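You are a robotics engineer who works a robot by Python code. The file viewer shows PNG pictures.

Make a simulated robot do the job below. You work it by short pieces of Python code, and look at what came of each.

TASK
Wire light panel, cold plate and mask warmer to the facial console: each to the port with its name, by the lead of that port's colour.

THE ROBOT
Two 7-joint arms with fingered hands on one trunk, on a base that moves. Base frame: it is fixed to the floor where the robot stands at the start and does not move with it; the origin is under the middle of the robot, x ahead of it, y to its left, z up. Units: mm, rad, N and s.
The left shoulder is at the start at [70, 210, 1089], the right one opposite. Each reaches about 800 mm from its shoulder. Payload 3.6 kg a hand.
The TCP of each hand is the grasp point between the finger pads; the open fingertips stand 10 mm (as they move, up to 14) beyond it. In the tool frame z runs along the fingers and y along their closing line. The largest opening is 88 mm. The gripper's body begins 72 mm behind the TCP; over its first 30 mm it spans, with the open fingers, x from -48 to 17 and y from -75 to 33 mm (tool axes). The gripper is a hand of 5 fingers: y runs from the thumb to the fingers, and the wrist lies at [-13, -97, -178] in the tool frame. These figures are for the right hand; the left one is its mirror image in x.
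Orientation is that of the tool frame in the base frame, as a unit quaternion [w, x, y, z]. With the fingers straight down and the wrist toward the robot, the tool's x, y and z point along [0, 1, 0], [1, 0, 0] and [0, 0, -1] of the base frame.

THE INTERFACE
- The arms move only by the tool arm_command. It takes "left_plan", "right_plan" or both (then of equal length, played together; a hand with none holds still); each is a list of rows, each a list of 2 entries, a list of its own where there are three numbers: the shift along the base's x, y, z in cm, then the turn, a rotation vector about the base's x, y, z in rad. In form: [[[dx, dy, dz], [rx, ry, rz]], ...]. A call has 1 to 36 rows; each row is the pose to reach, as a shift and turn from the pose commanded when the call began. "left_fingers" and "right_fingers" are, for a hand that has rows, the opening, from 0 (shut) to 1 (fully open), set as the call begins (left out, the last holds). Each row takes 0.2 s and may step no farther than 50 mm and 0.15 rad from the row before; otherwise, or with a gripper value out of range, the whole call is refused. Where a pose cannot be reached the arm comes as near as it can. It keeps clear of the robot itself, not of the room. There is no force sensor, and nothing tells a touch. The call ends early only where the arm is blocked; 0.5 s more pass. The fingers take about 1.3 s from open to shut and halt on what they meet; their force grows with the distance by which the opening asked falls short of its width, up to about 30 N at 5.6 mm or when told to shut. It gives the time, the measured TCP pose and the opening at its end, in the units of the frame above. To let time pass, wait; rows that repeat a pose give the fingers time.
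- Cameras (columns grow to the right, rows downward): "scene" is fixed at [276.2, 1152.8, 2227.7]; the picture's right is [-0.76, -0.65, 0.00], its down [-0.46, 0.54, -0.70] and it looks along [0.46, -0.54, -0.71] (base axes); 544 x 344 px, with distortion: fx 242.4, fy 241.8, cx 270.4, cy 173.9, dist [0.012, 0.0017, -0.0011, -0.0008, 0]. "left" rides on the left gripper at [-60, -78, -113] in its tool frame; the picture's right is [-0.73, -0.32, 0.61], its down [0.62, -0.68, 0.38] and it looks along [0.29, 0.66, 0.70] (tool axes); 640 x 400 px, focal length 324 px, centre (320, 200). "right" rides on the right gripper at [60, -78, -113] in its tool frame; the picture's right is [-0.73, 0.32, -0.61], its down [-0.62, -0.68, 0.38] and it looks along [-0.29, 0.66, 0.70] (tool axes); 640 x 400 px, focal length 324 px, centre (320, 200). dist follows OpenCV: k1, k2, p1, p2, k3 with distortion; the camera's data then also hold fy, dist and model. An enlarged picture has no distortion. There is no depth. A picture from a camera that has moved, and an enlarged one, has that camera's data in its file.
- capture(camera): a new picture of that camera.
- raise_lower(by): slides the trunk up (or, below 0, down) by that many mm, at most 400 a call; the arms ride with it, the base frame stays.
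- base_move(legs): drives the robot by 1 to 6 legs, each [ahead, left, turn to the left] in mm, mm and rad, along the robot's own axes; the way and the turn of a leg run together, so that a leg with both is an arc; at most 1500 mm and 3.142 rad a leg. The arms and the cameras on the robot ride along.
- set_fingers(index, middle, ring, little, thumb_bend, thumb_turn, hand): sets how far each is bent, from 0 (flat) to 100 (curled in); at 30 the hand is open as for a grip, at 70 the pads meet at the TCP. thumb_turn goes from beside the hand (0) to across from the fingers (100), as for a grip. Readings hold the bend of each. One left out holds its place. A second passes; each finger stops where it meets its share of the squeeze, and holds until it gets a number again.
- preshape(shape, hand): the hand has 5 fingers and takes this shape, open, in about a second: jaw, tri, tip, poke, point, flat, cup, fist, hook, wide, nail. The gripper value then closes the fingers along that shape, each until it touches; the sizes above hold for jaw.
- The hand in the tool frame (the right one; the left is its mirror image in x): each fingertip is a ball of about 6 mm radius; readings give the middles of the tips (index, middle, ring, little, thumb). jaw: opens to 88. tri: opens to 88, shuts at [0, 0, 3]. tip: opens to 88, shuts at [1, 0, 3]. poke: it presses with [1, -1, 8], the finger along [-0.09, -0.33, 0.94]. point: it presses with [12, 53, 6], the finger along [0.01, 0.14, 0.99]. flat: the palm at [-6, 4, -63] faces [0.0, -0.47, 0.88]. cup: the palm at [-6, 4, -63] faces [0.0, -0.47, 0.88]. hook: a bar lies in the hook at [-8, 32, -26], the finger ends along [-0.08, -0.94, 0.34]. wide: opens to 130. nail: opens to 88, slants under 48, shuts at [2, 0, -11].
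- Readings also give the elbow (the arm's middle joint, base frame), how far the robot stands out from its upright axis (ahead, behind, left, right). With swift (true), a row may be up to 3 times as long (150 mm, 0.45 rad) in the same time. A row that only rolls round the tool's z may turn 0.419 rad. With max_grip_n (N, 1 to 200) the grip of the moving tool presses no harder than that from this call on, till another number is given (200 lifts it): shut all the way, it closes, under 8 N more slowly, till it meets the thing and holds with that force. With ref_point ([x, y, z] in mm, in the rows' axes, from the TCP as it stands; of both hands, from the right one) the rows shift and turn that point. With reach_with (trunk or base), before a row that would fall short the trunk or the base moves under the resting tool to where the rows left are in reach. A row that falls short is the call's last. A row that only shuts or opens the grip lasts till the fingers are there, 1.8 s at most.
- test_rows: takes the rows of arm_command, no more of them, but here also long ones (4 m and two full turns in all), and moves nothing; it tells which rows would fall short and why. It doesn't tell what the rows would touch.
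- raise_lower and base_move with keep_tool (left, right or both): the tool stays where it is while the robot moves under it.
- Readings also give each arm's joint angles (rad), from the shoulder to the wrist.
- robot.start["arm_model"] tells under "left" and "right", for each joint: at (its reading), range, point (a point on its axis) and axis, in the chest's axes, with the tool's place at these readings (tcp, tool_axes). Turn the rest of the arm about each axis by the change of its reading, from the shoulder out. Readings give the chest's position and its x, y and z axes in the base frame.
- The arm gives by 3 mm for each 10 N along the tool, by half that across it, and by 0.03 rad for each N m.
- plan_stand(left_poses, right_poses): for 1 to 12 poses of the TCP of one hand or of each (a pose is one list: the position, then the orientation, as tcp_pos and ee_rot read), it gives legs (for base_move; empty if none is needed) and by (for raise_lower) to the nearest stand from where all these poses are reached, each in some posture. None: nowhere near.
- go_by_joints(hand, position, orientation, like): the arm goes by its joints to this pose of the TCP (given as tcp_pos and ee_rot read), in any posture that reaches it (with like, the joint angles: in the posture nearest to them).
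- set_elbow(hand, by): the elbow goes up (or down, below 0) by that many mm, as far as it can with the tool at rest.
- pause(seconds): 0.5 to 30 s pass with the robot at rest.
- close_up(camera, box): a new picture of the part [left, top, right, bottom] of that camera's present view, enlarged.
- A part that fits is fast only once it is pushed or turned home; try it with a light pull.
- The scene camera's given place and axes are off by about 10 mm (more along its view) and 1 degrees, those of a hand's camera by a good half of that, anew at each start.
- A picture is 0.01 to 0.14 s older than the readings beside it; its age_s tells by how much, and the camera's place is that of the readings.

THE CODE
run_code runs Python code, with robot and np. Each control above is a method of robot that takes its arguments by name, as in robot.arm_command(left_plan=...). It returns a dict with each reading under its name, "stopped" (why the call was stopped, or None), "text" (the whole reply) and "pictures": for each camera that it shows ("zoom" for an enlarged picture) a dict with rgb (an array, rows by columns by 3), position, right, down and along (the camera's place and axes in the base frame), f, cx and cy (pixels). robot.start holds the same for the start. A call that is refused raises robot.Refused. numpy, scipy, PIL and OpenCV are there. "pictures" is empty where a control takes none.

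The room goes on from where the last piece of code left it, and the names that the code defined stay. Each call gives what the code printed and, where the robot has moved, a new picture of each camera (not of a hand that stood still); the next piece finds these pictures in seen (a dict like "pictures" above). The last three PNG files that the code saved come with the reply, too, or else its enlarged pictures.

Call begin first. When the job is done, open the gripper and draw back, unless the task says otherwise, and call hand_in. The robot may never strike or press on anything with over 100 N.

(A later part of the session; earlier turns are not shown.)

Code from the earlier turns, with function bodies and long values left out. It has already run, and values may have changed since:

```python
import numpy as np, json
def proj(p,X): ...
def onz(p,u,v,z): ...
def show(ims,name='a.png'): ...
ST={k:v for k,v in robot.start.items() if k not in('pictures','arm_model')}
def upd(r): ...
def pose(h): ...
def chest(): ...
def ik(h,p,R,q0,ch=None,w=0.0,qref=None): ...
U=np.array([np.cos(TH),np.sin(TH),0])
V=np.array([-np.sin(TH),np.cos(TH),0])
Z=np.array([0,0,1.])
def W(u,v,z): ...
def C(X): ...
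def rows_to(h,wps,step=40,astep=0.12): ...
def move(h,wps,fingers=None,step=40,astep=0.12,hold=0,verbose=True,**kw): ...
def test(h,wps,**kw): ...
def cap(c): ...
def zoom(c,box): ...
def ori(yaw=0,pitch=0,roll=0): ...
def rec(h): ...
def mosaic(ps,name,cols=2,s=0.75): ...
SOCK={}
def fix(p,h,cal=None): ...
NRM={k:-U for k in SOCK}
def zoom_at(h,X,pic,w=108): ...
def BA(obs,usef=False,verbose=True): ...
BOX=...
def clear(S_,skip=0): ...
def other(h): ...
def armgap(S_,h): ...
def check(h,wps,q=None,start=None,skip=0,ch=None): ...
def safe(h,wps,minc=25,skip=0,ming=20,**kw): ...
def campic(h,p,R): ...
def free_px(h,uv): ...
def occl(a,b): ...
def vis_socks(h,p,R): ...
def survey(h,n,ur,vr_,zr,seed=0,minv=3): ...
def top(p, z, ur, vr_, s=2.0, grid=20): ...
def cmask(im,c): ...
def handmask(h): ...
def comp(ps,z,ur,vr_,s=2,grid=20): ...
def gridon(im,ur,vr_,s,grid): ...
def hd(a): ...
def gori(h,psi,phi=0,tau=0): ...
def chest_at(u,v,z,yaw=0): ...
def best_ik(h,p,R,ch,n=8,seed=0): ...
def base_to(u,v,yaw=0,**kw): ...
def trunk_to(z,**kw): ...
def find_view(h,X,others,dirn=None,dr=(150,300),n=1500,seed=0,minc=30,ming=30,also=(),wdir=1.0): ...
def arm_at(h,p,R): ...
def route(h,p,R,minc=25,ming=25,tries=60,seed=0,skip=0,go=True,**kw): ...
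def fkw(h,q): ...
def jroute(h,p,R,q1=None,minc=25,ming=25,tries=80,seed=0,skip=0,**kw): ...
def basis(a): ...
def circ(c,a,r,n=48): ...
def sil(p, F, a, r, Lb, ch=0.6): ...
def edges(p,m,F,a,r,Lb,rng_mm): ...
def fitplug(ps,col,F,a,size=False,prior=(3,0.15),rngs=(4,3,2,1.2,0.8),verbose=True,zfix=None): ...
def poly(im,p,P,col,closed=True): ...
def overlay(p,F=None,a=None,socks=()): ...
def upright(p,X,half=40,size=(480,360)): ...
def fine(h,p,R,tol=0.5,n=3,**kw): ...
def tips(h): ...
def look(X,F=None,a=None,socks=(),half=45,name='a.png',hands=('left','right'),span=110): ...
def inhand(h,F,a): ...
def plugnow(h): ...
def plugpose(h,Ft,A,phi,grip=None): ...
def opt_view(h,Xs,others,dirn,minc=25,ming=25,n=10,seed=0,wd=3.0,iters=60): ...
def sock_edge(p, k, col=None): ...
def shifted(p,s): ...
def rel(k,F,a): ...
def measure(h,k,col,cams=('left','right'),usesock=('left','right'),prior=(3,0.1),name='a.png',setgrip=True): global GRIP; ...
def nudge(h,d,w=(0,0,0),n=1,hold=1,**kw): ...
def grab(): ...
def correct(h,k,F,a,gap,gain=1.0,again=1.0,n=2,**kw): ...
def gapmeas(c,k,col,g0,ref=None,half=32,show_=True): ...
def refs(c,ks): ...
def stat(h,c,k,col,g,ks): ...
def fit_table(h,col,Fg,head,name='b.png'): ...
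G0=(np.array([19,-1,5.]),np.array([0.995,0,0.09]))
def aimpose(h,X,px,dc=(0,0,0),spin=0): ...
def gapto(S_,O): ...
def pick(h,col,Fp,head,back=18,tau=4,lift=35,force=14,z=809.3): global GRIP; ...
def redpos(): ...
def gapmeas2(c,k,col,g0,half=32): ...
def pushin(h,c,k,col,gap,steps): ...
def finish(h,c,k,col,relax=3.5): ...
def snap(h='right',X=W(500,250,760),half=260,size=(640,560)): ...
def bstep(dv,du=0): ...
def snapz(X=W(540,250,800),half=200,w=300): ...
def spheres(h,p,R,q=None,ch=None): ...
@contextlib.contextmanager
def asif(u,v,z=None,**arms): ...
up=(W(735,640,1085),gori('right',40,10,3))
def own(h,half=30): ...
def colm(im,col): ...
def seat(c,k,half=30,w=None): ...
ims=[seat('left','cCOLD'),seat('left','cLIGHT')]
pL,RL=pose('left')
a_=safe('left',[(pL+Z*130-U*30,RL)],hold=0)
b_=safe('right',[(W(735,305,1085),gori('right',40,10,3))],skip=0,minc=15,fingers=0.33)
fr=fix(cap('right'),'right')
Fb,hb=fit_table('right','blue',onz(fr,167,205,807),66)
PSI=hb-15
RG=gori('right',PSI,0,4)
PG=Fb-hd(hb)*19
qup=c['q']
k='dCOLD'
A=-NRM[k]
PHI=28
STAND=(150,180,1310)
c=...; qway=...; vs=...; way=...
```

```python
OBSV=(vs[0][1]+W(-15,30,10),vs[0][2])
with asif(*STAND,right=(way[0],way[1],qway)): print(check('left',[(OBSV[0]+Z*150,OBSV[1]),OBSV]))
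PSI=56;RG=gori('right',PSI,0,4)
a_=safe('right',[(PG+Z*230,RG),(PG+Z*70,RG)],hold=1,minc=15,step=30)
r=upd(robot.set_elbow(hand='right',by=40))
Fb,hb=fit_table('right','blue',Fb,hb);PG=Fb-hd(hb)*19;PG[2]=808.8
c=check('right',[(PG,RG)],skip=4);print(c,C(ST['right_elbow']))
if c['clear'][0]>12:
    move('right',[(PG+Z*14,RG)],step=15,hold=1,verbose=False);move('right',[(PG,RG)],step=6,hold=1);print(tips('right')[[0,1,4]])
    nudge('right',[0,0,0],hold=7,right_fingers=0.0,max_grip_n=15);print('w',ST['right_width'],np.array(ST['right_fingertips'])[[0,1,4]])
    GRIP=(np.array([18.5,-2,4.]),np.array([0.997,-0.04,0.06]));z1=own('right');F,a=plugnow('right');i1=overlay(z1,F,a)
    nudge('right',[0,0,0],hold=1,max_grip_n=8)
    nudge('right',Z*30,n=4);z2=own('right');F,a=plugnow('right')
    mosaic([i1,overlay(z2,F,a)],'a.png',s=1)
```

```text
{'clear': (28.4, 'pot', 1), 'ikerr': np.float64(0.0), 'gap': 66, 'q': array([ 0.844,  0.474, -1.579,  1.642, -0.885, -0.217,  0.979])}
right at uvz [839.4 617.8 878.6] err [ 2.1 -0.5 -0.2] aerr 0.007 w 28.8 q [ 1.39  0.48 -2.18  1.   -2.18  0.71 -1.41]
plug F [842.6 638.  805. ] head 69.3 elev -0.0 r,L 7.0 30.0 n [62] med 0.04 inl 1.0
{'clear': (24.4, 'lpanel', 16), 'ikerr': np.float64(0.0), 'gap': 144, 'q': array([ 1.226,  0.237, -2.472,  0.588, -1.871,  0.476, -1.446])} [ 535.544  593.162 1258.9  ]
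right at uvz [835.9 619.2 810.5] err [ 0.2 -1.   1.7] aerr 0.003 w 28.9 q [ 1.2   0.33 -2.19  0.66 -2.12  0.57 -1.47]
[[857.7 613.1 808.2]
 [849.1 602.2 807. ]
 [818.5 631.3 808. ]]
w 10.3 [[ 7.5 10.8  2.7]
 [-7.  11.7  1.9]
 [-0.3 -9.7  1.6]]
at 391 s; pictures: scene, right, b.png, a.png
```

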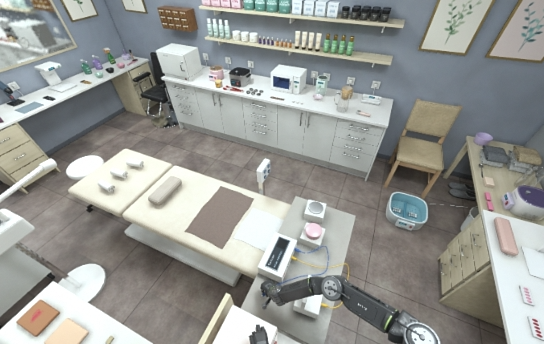

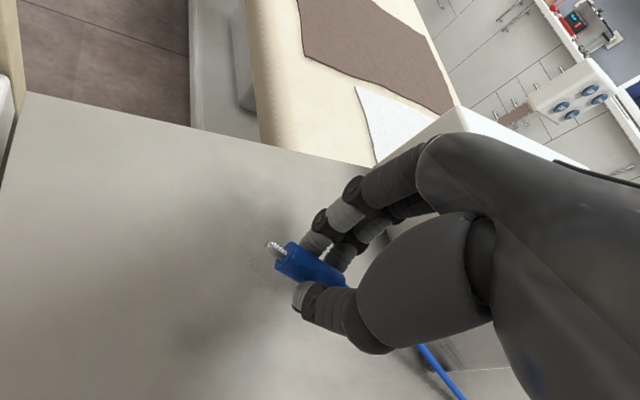

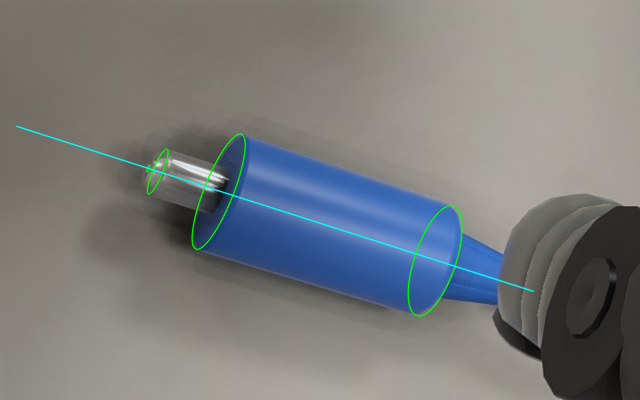

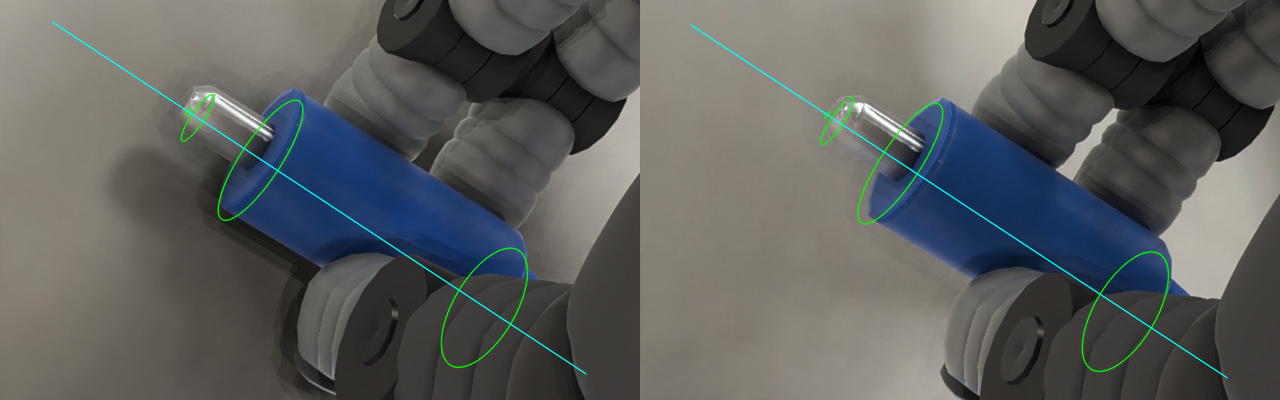

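```python
def both(wr,wl,stepr=22,stepl=22,astep=0.08,**kw):
    rowsR=rows_to('right',wr,step=stepr,astep=astep);rowsL=rows_to('left',wl,step=stepl,astep=astep)
    n=max(len(rowsR),len(rowsL))+1;rowsR+=[rowsR[-1]]*(n-len(rowsR));rowsL+=[rowsL[-1]]*(n-len(rowsL))
    r=upd(robot.arm_command(right_plan=rowsR,left_plan=rowsL,**kw));print('R',C(pose('right')[0]).round(1),'L',C(pose('left')[0]).round(1),ST['right_width'],ST['left_width'],ST['time_s'],[l for l in r['text'].split('\n') if 'short' in l])
ims=[]
move('right',[(PG+Z*200,RG),up],step=30,hold=0)
base_to(160,590);ims.append(own('right')['rgb'])
p,R=pose('right');move('right',[(W(600,C(p)[1],1000),way[1])],step=25,hold=0)
if ST['right_width']>5:
    base_to(*STAND[:2]);ims.append(own('right')['rgb'])
    pre=plugpose('right',SOCK[k]-A*55,A,PHI)
    both([pre],[(OBSV[0]+Z*150,OBSV[1]),OBSV]);ims.append(own('right')['rgb'])
mosaic(ims,'b.png',cols=3,s=0.6)
```

```text
right at uvz [ 734.   640.4 1086.3] err [-1.   0.1  1.3] aerr 0.004 w 10.0 q [ 1.94  0.79 -2.14  1.75 -1.86  1.31 -1.24]
base [156.3 588.3   0. ] 0.2 L [ 722.  547. 1112.] R [ 717.  331. 1085.]
right at uvz [ 600.5  333.7 1000.5] err [-0.2  2.8  0.5] aerr 0.004 w 9.1 q [ 1.84  1.01 -2.24  2.1  -1.97  1.25 -0.88]
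base [149.9 187.    0. ] 0.4 L [ 716.  145. 1113.] R [ 593.  -72. 1000.]
R [622.8 -31.2 842.5] L [643.   95.6 951.5] 9.4 22.8 405.4 []
at 405 s; pictures: scene, right, left, b.png
```

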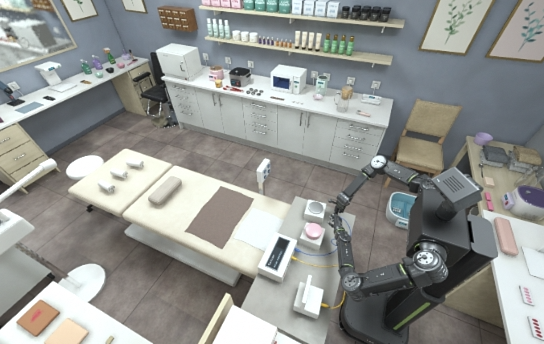

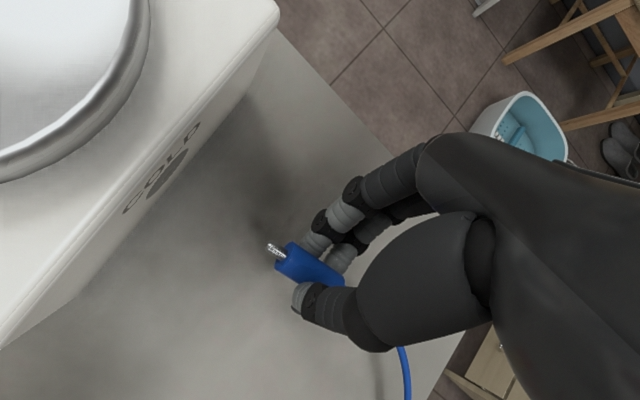

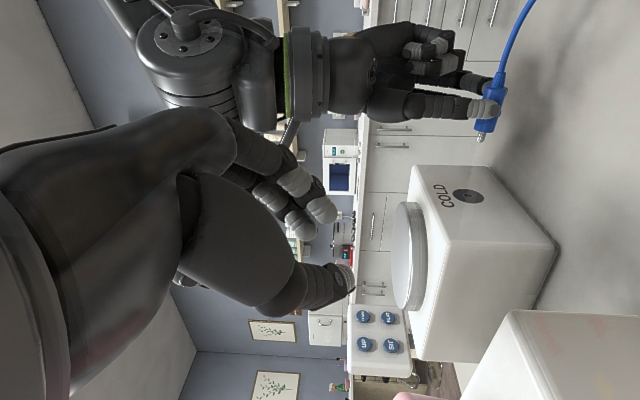

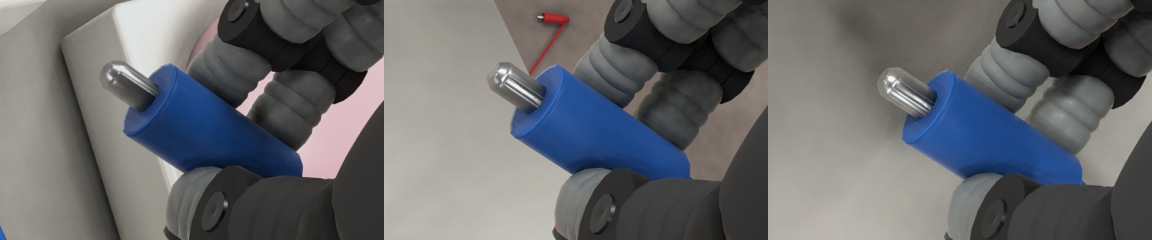

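```python
nudge('right',[0,0,0],hold=2,max_grip_n=17)
SHIFT={'left':np.zeros(3),'right':np.zeros(3)}
F,a,ps=measure('right',k,'blue',prior=(3,0.06),name='b.png')
a2=a.copy();a2[2]-=0.02
correct('right',k,F,a2,18,again=0.9)
F,a,ps=measure('right',k,'blue',usesock=('left',),prior=(3,0.06))
```

```text
left socket shift [ 0.46  1.5  -2.42] q 0.75
right socket shift [-1.18 -0.66 -0.09] q 0.65
plug F [640.  -25.6 841.6] head 9.2 elev 3.1 r,L 7.0 30.0 n [43, 44] med 0.07 inl 0.82
gap 55.3 face lat 2.11 up 1.76 | tip lat 2.29 up 2.25 | yaw 1.2 elev 3.1
in hand F [17.5 -3.1  3.3] a [ 0.996 -0.087  0.021]
left socket shift [ 0.48  1.46 -2.32] q 0.74
plug F [678.6 -23.8 839.3] head 7.8 elev 1.4 r,L 7.0 30.0 n [51, 36] med 0.04 inl 0.91
gap 16.8 face lat -1.43 up -0.51 | tip lat -1.46 up -0.29 | yaw -0.2 elev 1.4
in hand F [17.8 -1.6  4.3] a [ 0.997 -0.081  0.02 ]
at 408 s; pictures: scene, right, b.png, a.png
```

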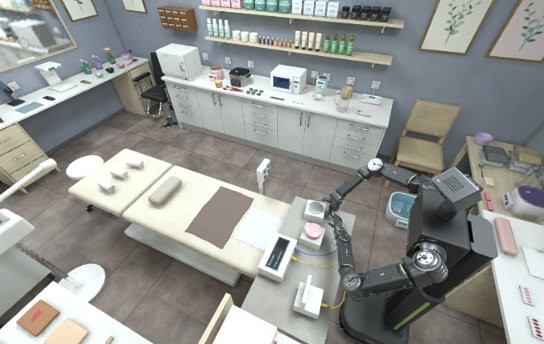

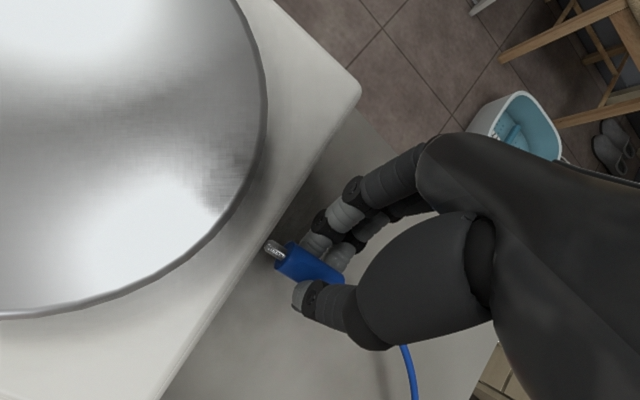

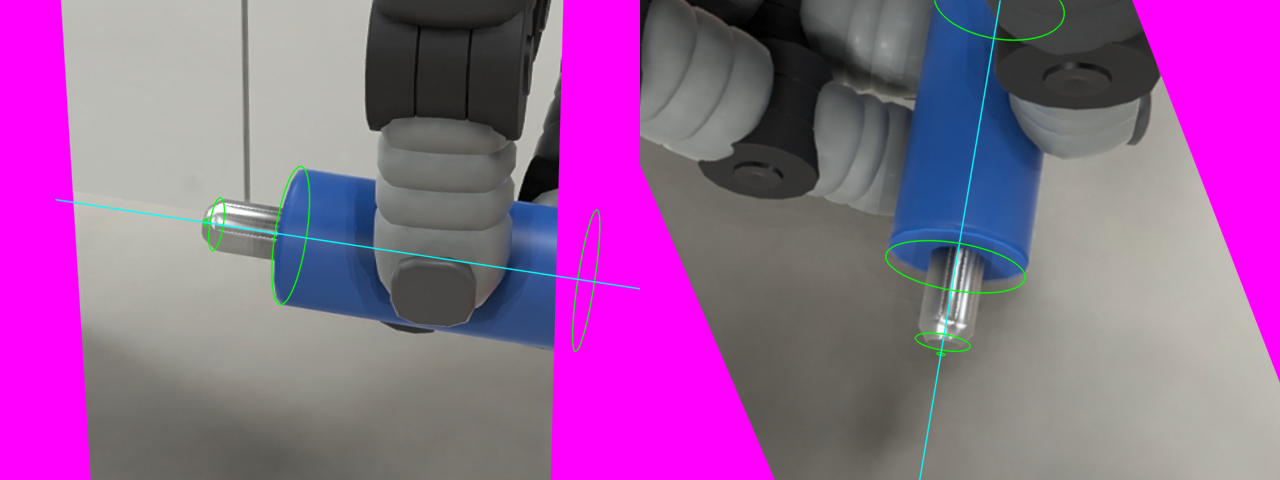

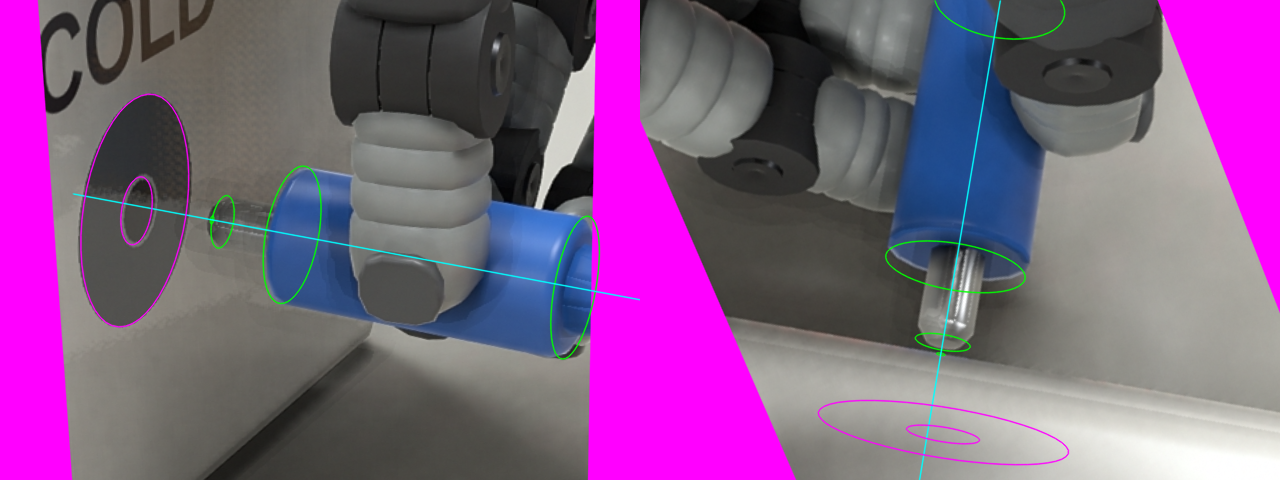

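```python
p0,R0=pose('right');l_=np.cross(Z,A)
nudge('right',l_*0.9+A*3,n=1)
print(pushin('right','left',k,'blue',13.8,[8,4,3,2,2,2]))
```

```text
step 8 tcp 8.8 gap 8.4 (raw 8.2) off 0.41 tilt -2.8 | socket moved along 0.1 across -0.1 q 0.71
step 4 tcp 12.3 gap 5.8 (raw 5.6) off 0.24 tilt -2.4 | socket moved along 0.2 across 0.0 q 0.74
step 3 tcp 13.8 gap 5.2 (raw 5.8) off 0.19 tilt -2.6 | socket moved along -0.6 across 1.7 q 0.64
step 2 tcp 14.5 gap 4.2 (raw 4.8) off 0.21 tilt -3.0 | socket moved along -0.7 across 1.6 q 0.62
step 2 tcp 18.9 gap 0.3 (raw 0.9) off 0.03 tilt -3.3 | socket moved along -0.6 across 1.7 q 0.64
(np.float64(0.8750895512347564), np.float64(-0.5982490410037932))
at 412 s; pictures: scene, right, a.png
```

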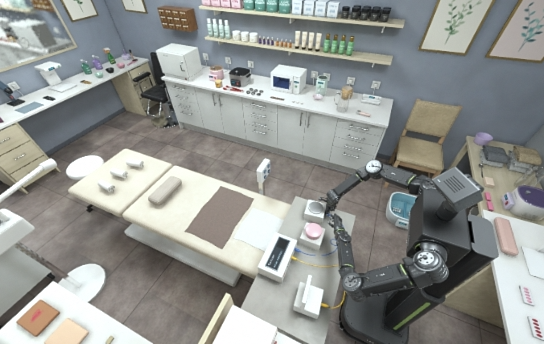

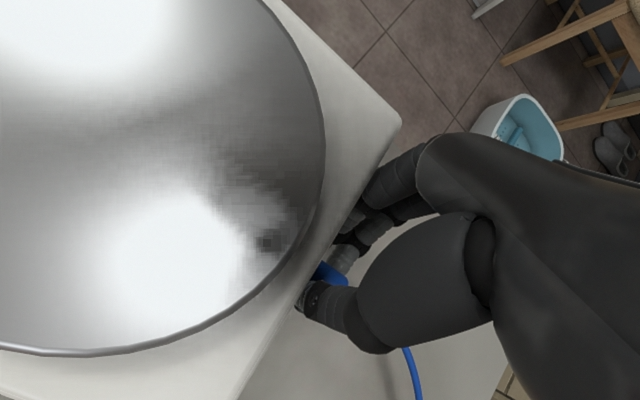

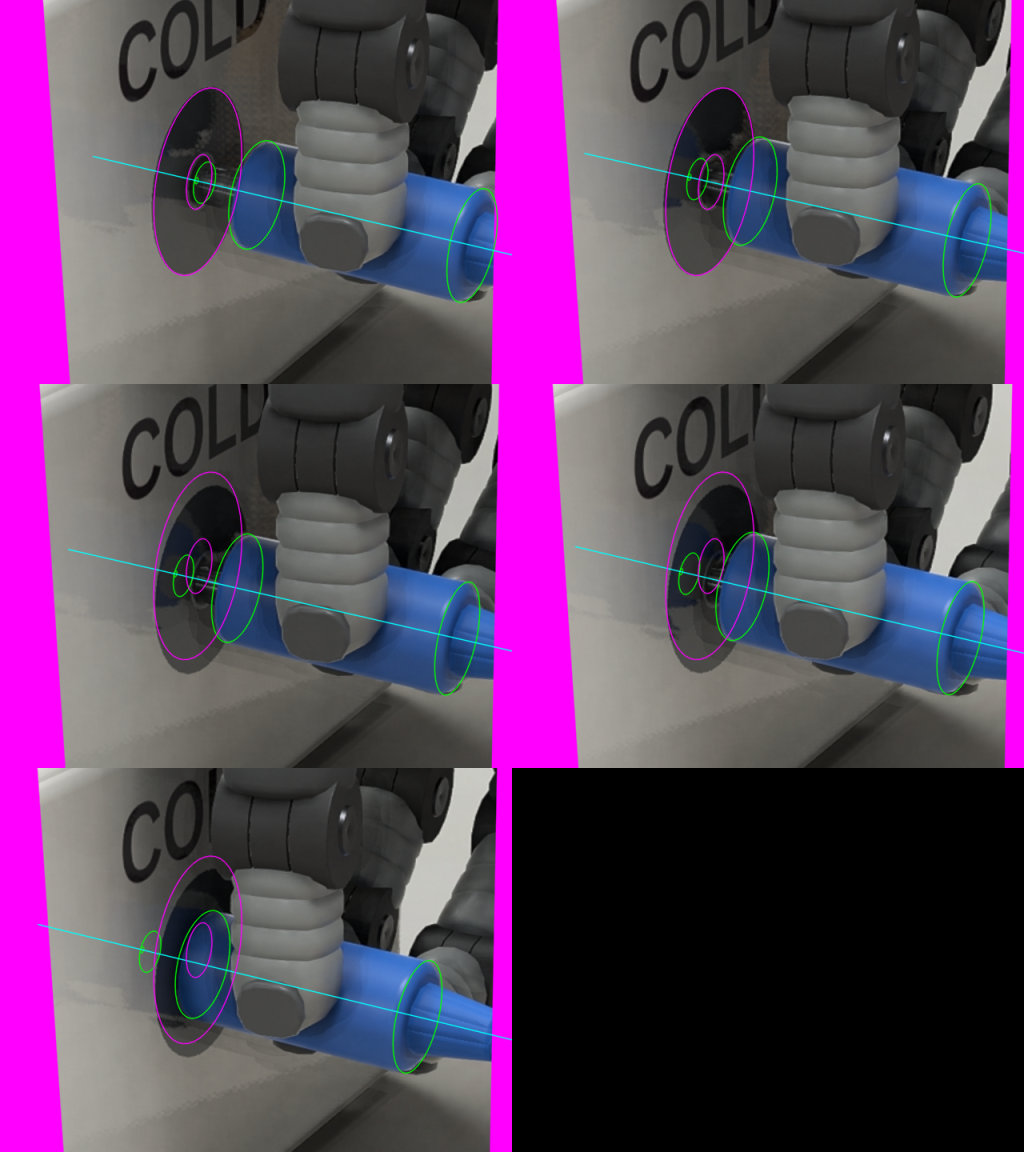

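```python
nudge('right',A*1,n=1);gapmeas2('left',k,'blue',0.5)
print(finish('right','left',k,'blue',relax=4.5))
show(seat('left',k),'b.png')
```

```text
gap 0.2 (raw 0.8) off 0.00 tilt -2.6 | socket moved along -0.6 across 1.7 q 0.67
pulled; tcp 12.6 gap 0.0 (raw -0.8) off 0.04 tilt -2.4 | socket moved along 0.8 across 2.0 q 0.67
right at uvz [654.4 -44.7 908.3] err [ 0.5 -1.3  0.6] aerr 0.006 w 23.4 q [ 1.48  0.77 -2.04  1.61 -1.8   1.16 -0.68]
gap -0.5 (raw -1.5) off -0.01 tilt -2.7 | socket moved along 0.9 across 2.1 q 0.68
True
left dCOLD shift [-0.1  0.2 -0.6] 0.68
at 420 s; pictures: scene, right, a.png, b.png
```

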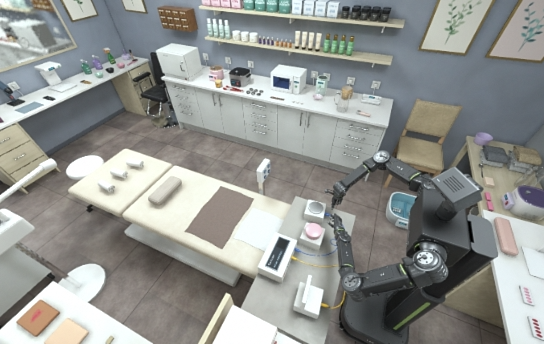

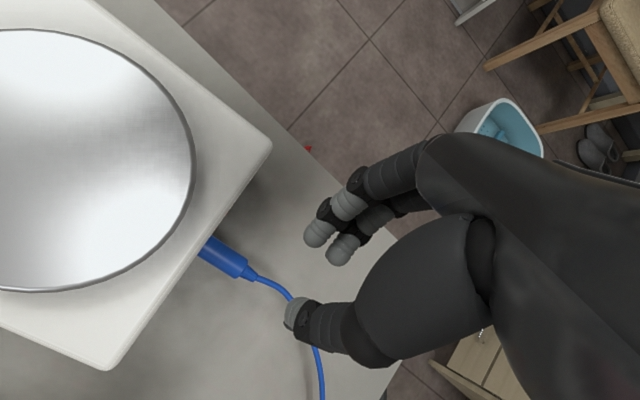

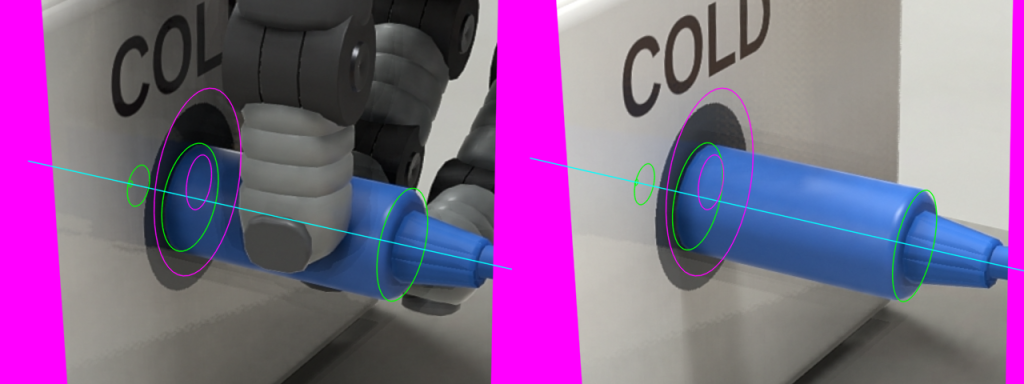

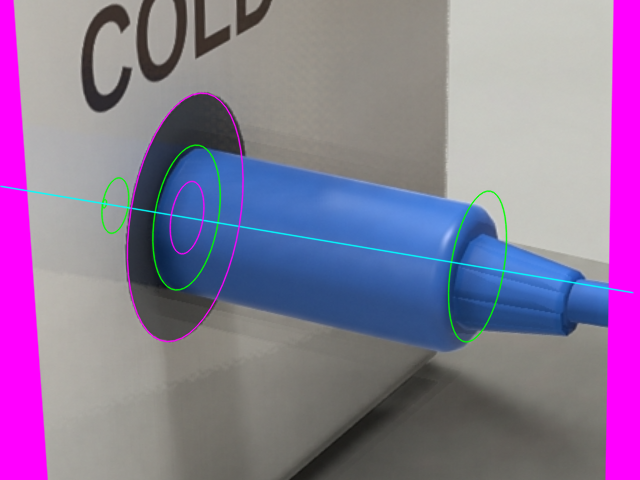

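```python
pL,RL=pose('left')
both([(W(620,-120,1100),gori('right',55,10,3))],[(pL+Z*120+V*100,RL),(W(640,420,1150),ori(-10,-5,0))],stepr=30,stepl=30,astep=0.1,right_fingers=0.25)
fr=fix(rec('right'),'right');fl=fix(rec('left'),'left')
zs3=zoom('scene',[250,190,370,330])
show(np.vstack([top(fl,805,(400,850),(-150,700),1.3,50),top(fr,805,(400,850),(-150,700),1.3,50)]),'a.png');show(zs3['rgb'],'b.png')
```

```text
R [ 619.7 -118.2 1099.7] L [ 640.6  420.3 1150. ] 22.1 22.8 424.9 []
at 425 s; pictures: scene, right, left, a.png, b.png
```

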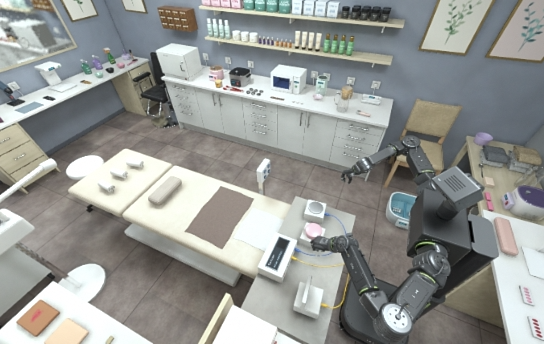

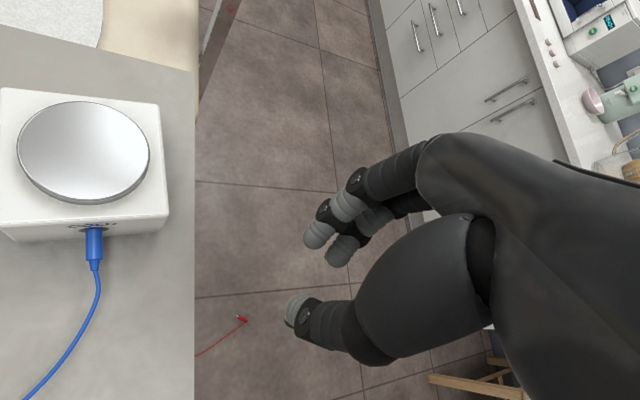

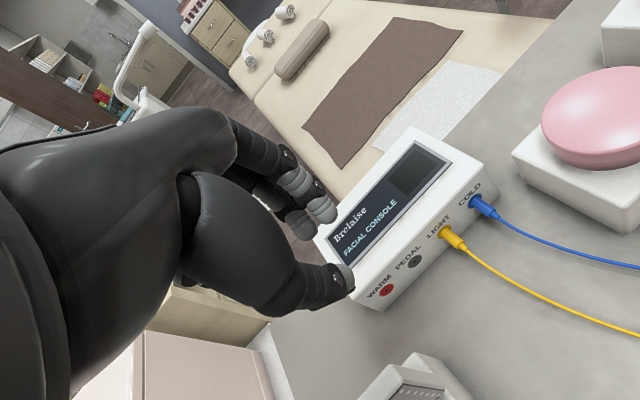

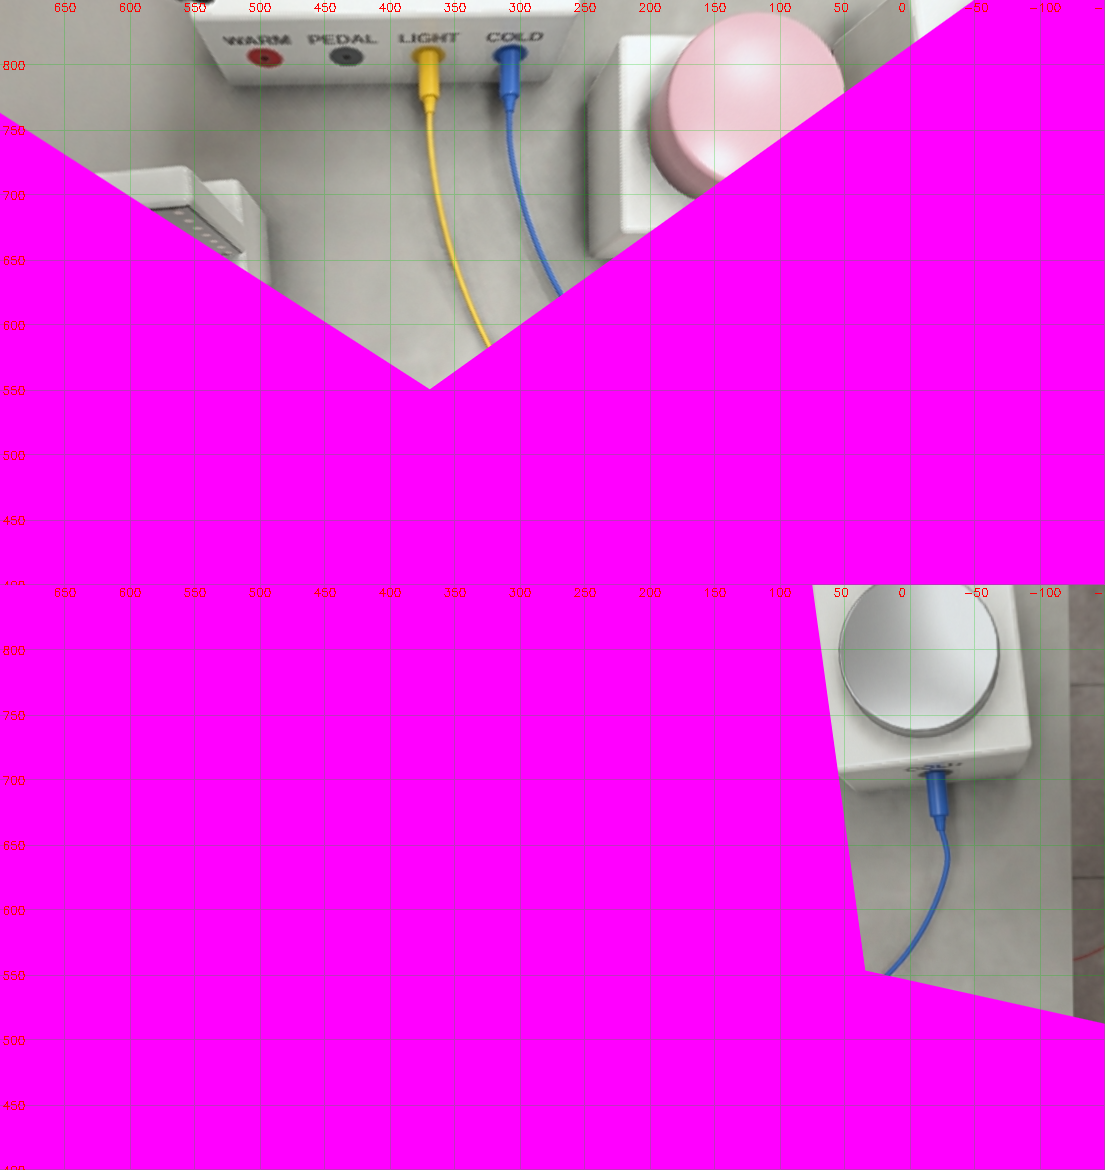

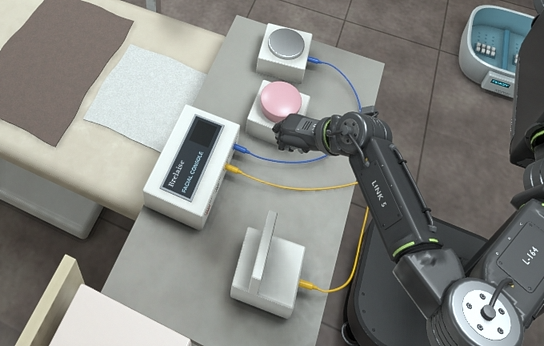

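```python
BOX['table']=([483,-124,0],[932,728,800]);BOX['floor']=([-2000,-2000,-100],[3000,3000,0])
base_to(60,180)
qT=np.array([0.25,1.2,-0.75,1.9,0.3,-0.2,0.6]);p,R=fkw('left',qT);S_=spheres('left',p,R,qT);print('tuck',C(p)-C(chest()[0]),(C(S_[:,:3]-chest()[0])[:,0]+S_[:,3]).max(),(S_[:,2]-S_[:,3]).min()-chest()[0][2])
for qq in ([0.0,1.5,-0.3,1.6,0.3,-0.2,0.6],[0.3,1.3,-0.2,1.7,0.0,0.0,0.6],[-0.2,1.35,0.0,1.5,0.0,0.0,0.6],[-0.5,1.3,0.0,1.9,0.0,0.0,0.6]):
    qq=np.array(qq);p,R=fkw('left',qq);S_=spheres('left',p,R,qq);print(qq,C(p)-C(chest()[0]),(C(S_[:,:3]-chest()[0])[:,0]+S_[:,3]).max().round(0),((S_[:,2]-S_[:,3]).min()-chest()[0][2]).round(0))
FP=W(571,-428,7);RG=gori('right',62,0,4);PG=FP-hd(62)*19+Z*2
for st in [(60,-300,560),(60,-250,520),(30,-300,520)]:
    ch=chest_at(*st);q,e=ik('right',PG,RG,[1.35,0.3,-2.2,1.2,-2.4,1.0,-0.9],ch=ch);print(st,q.round(2),e)
```

```text
base [ 61.  179.7   0. ] 0.2 L [ 552.  414. 1148.] R [ 530. -125. 1100.]
tuck [ 508.021  279.938 -335.8  ] 531.2958532327428 -351.68330991600874
[ 0.   1.5 -0.3  1.6  0.3 -0.2  0.6] [ 544.6    564.485 -218.417] 570.0 -234.0
[ 0.3  1.3 -0.2  1.7  0.   0.   0.6] [609.934 455.166 -44.389] 624.0 -133.0
[-0.2   1.35  0.    1.5   0.    0.    0.6 ] [ 548.66   583.652 -211.527] 571.0 -241.0
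[-0.5  1.3  0.   1.9  0.   0.   0.6] [ 475.46   388.568 -312.149] 496.0 -328.0
(60, -300, 560) [ 1.14  0.3  -2.3   1.3  -2.7   0.96 -0.74] 1.0880962077456388e-05
(60, -250, 520) [ 1.24  0.5  -2.29  1.5  -2.74  0.98 -0.79] 0.0003203381826538753
(30, -300, 520) [ 1.24  0.33 -2.27  1.34 -2.61  0.96 -0.84] 3.6267713950206724e-05
at 427 s; pictures: scene, right, left
```

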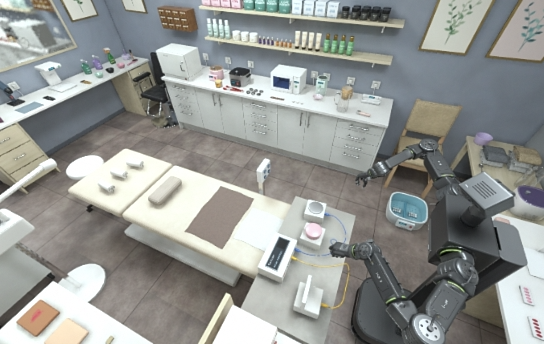

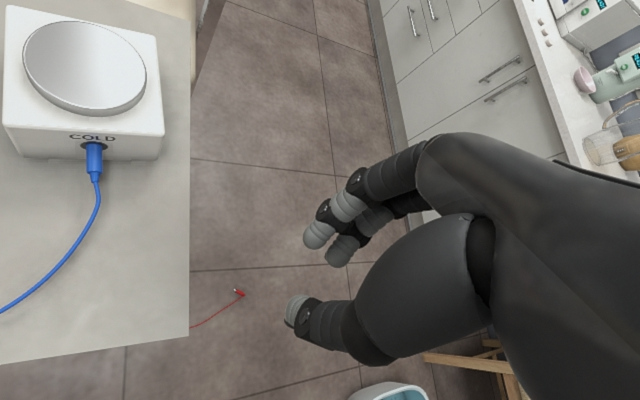

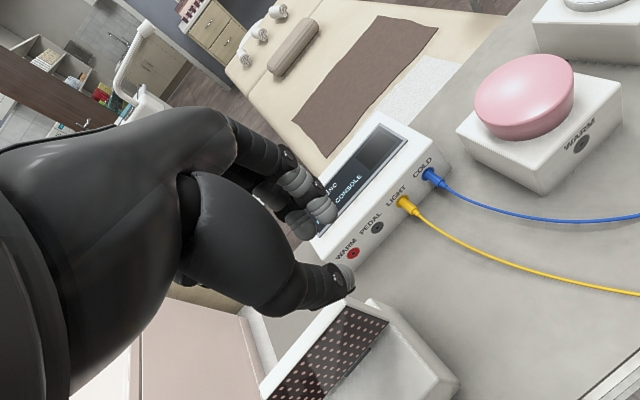

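```python
cc=C(chest()[0]);pT=W(cc[0]+240,cc[1]+650,cc[2]-130);RT=ori(60,0,0)
q1,e=ik('left',pT,RT,ST['left_joint angles']);S_=spheres('left',pT,RT,q1);print(q1.round(2),e,(C(S_[:,:3])[:,0]+S_[:,3]).max(),(C(S_[:,:3])[:,0]-S_[:,3]).min())
a_=jroute('left',pT,RT,q1,minc=40,ming=40)
cc=C(chest()[0]);pR=W(cc[0]+500,cc[1]-150,cc[2]-250)
b_=safe('right',[(pR,RG)],minc=40,hold=1)
print(ST['stands out'],C(ST['left_elbow']),C(ST['right_elbow']))
if a_ and b_:
    base_to(60,-290)
    print(check('right',[(pose('right')[0]-Z*10,RG)]))
```

```text
[ 1.63  2.19 -1.44  1.95  1.14 -1.3   0.82] 2.4855654632637854e-05 340.1590948965905 -82.64951216399278
jroute 0 (173.9, 'lpanel', 0) 400
left at uvz [ 302.6  828.8 1171.6] err [-2.3 -1.4 -0.1] aerr 0.004 w 22.8 q [ 1.46  2.22 -1.38  1.96  1.19 -1.2   0.88]
right at uvz [ 560.3   30.  1053.3] err [-1.3  0.1  0.1] aerr 0.002 w 22.1 q [ 1.87  0.65 -2.18  2.09 -2.22  1.31 -1.  ]
[542.0, 267.0, 697.0, 449.0] [ -33.706  651.218 1327.2  ] [ 385.525 -192.315 1363.5  ]
base [  58.1 -284.     0. ] 0.2 L [ 302.  362. 1172.] R [ 561. -438. 1054.]
{'clear': (382.1, 'table', 1), 'ikerr': np.float64(0.0), 'gap': 482, 'q': array([ 1.852,  0.635, -2.185,  2.071, -2.241,  1.292, -1.   ])}
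at 436 s; pictures: scene, right, left
```

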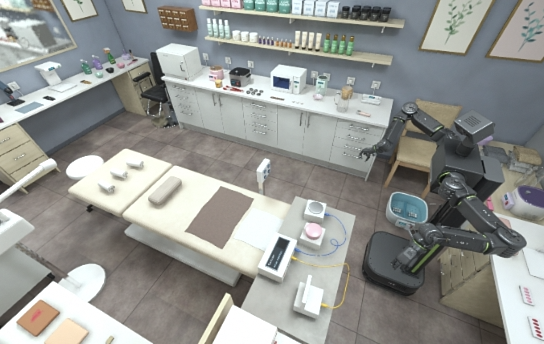

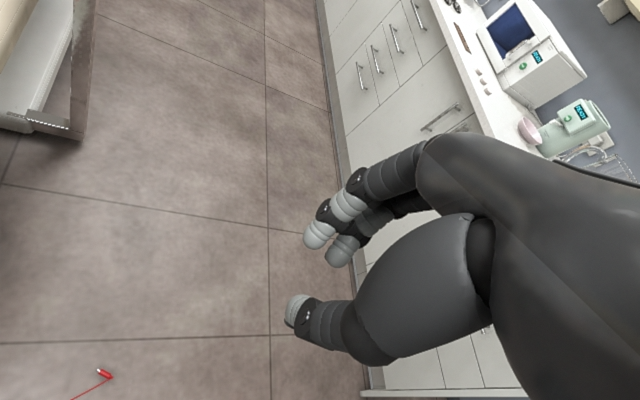

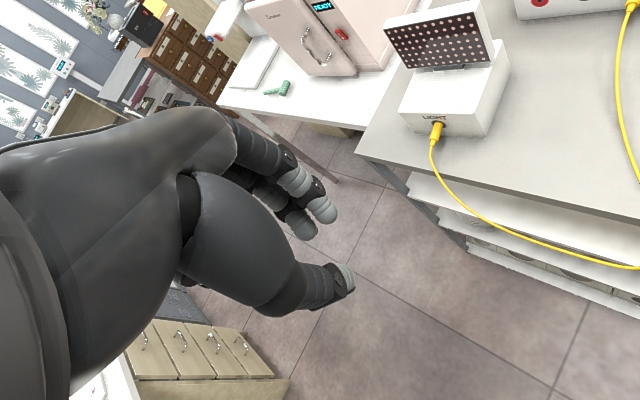

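```python
trunk_to(930);trunk_to(560)
r=safe('right',[(PG+Z*80,RG)],minc=30,hold=1,fingers=0.24)
print(C(ST['right_elbow']))
def fit_on(h,col,Fg,head,zc,name='b.png'):
    full=fix(cap(h),h);D=np.linalg.norm(Fg-full['position']);z=zoom_at(h,Fg-hd(head)*12,full,int(np.clip(324*100/D,108,300)))
    F,a,_,_=fitplug([z],col,Fg,hd(head),zfix=zc,rngs=(5,4,3,2,1.2,0.8),prior=(5,0.2));show(overlay(z,F,a),name);ca=C(a)
    return F,np.degrees(np.arctan2(ca[1],ca[0]))
fr=fix(cap('right'),'right');show(top(fr,7,(500,640),(-510,-370),4,20),'a.png')
```

```text
chest z 932.5 L [302. 360. 799.] R [ 559. -439.  682.]
chest z 558.9 L [302. 360. 428.] R [ 558. -439.  310.]
right at uvz [ 564.6 -445.4   86. ] err [ 2.6  0.1 -3. ] aerr 0.003 w 22.0 q [ 1.34  0.45 -2.29  1.61 -2.64  1.08 -0.78]
[ 405.662 -610.776  478.5  ]
at 449 s; pictures: scene, right, left, a.png
```

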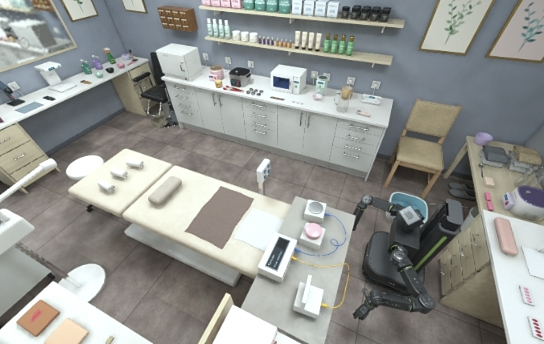

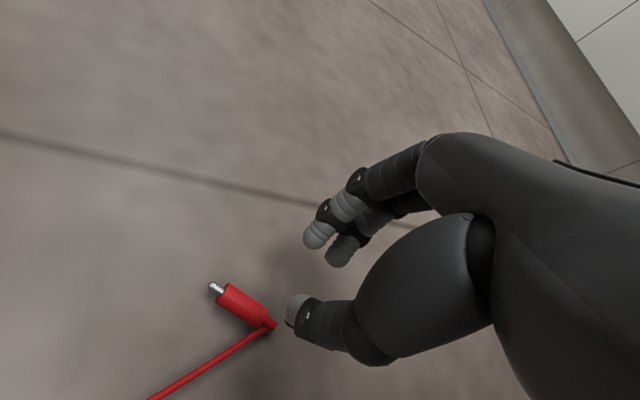

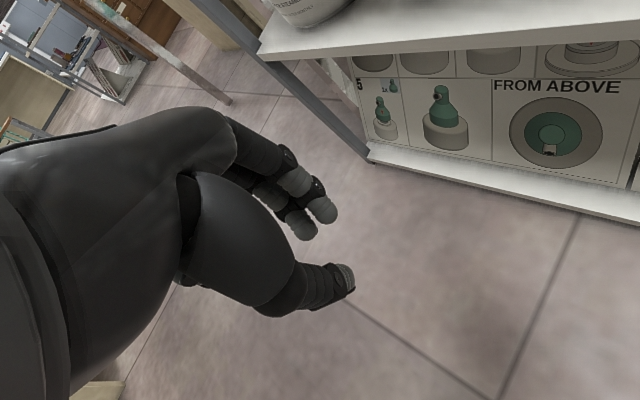

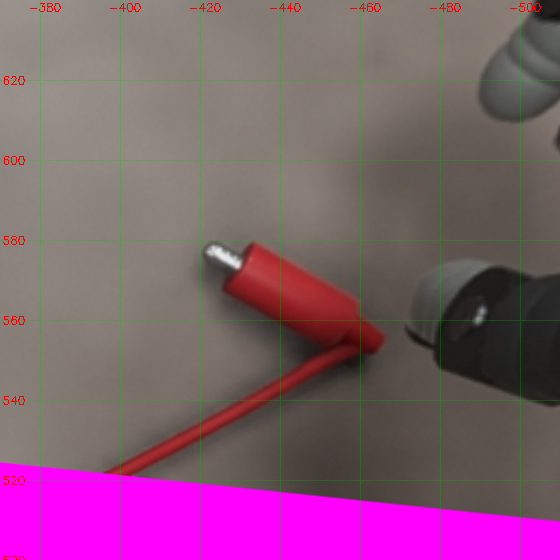

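```python
FP=W(573,-429.5,7);full=fix(cap('right'),'right');za=zoom_at('right',FP-hd(62)*12,full,150)
RG=gori('right',61,0,4);PG=FP-hd(61)*19;PG[2]=8.8
move('right',[(PG+Z*28-U*0,RG)],hold=1)
full=fix(cap('right'),'right');zb=zoom_at('right',FP-hd(62)*12,full,190)
F,a,_,_=fitplug([za,zb],'red',FP,hd(61));F,a,_,_=fitplug([za,zb],'red',FP,hd(61),zfix=7)
mosaic([overlay(za,F,a),overlay(zb,F,a)],'a.png',s=1);FP=F;hP=np.degrees(np.arctan2(C(a)[1],C(a)[0]))
# plan of the lift (relative to the chest)
q=np.array(ST['right_joint angles'])
cc=C(chest()[0])
LIFT=[(W(565,-440,cc[2]-300),gori('right',65,-5,4)),(W(580,-400,cc[2]-50),gori('right',75,-35,4)),(W(590,-380,cc[2]+130),gori('right',85,-55,4)),(W(590,-380,cc[2]+300),gori('right',90,-70,4))]
pc=pose('right')
for w_ in LIFT:
    c=check('right',[w_],q=q,start=pc);q=c['q'];pc=w_;print(c)
test('right',LIFT)
```

```text
right at uvz [ 562.8 -445.2   38. ] err [-1.2  0.6  1.2] aerr 0.007 w 22.0 q [ 1.22  0.39 -2.3   1.44 -2.7   1.01 -0.74]
plug F [ 573.1 -430.8    5.5] head 60.5 elev -0.6 r,L 7.0 30.0 n [49, 55] med 0.03 inl 0.97
plug F [ 573.1 -430.8    5.7] head 60.8 elev -0.0 r,L 7.0 30.0 n [49, 55] med 0.03 inl 0.96
{'clear': (68.7, 'floor', 1), 'ikerr': np.float64(0.0), 'gap': 477, 'q': array([ 1.681,  0.63 , -2.161,  2.042, -2.481,  1.334, -0.971])}
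{'clear': (170.6, 'table', 7), 'ikerr': np.float64(0.0), 'gap': 404, 'q': array([ 2.432,  0.426, -2.315,  2.286, -2.376,  1.394, -0.873])}
{'clear': (170.4, 'table', 7), 'ikerr': np.float64(0.0), 'gap': 404, 'q': array([ 2.655,  0.556, -2.178,  2.202, -2.493,  1.272, -1.145])}
{'clear': (174.6, 'table', 7), 'ikerr': np.float64(0.0), 'gap': 432, 'q': array([ 2.764,  0.603, -2.061,  1.928, -2.523,  1.042, -1.374])}
every row is in reach
at 450 s; pictures: scene, right, a.png
```

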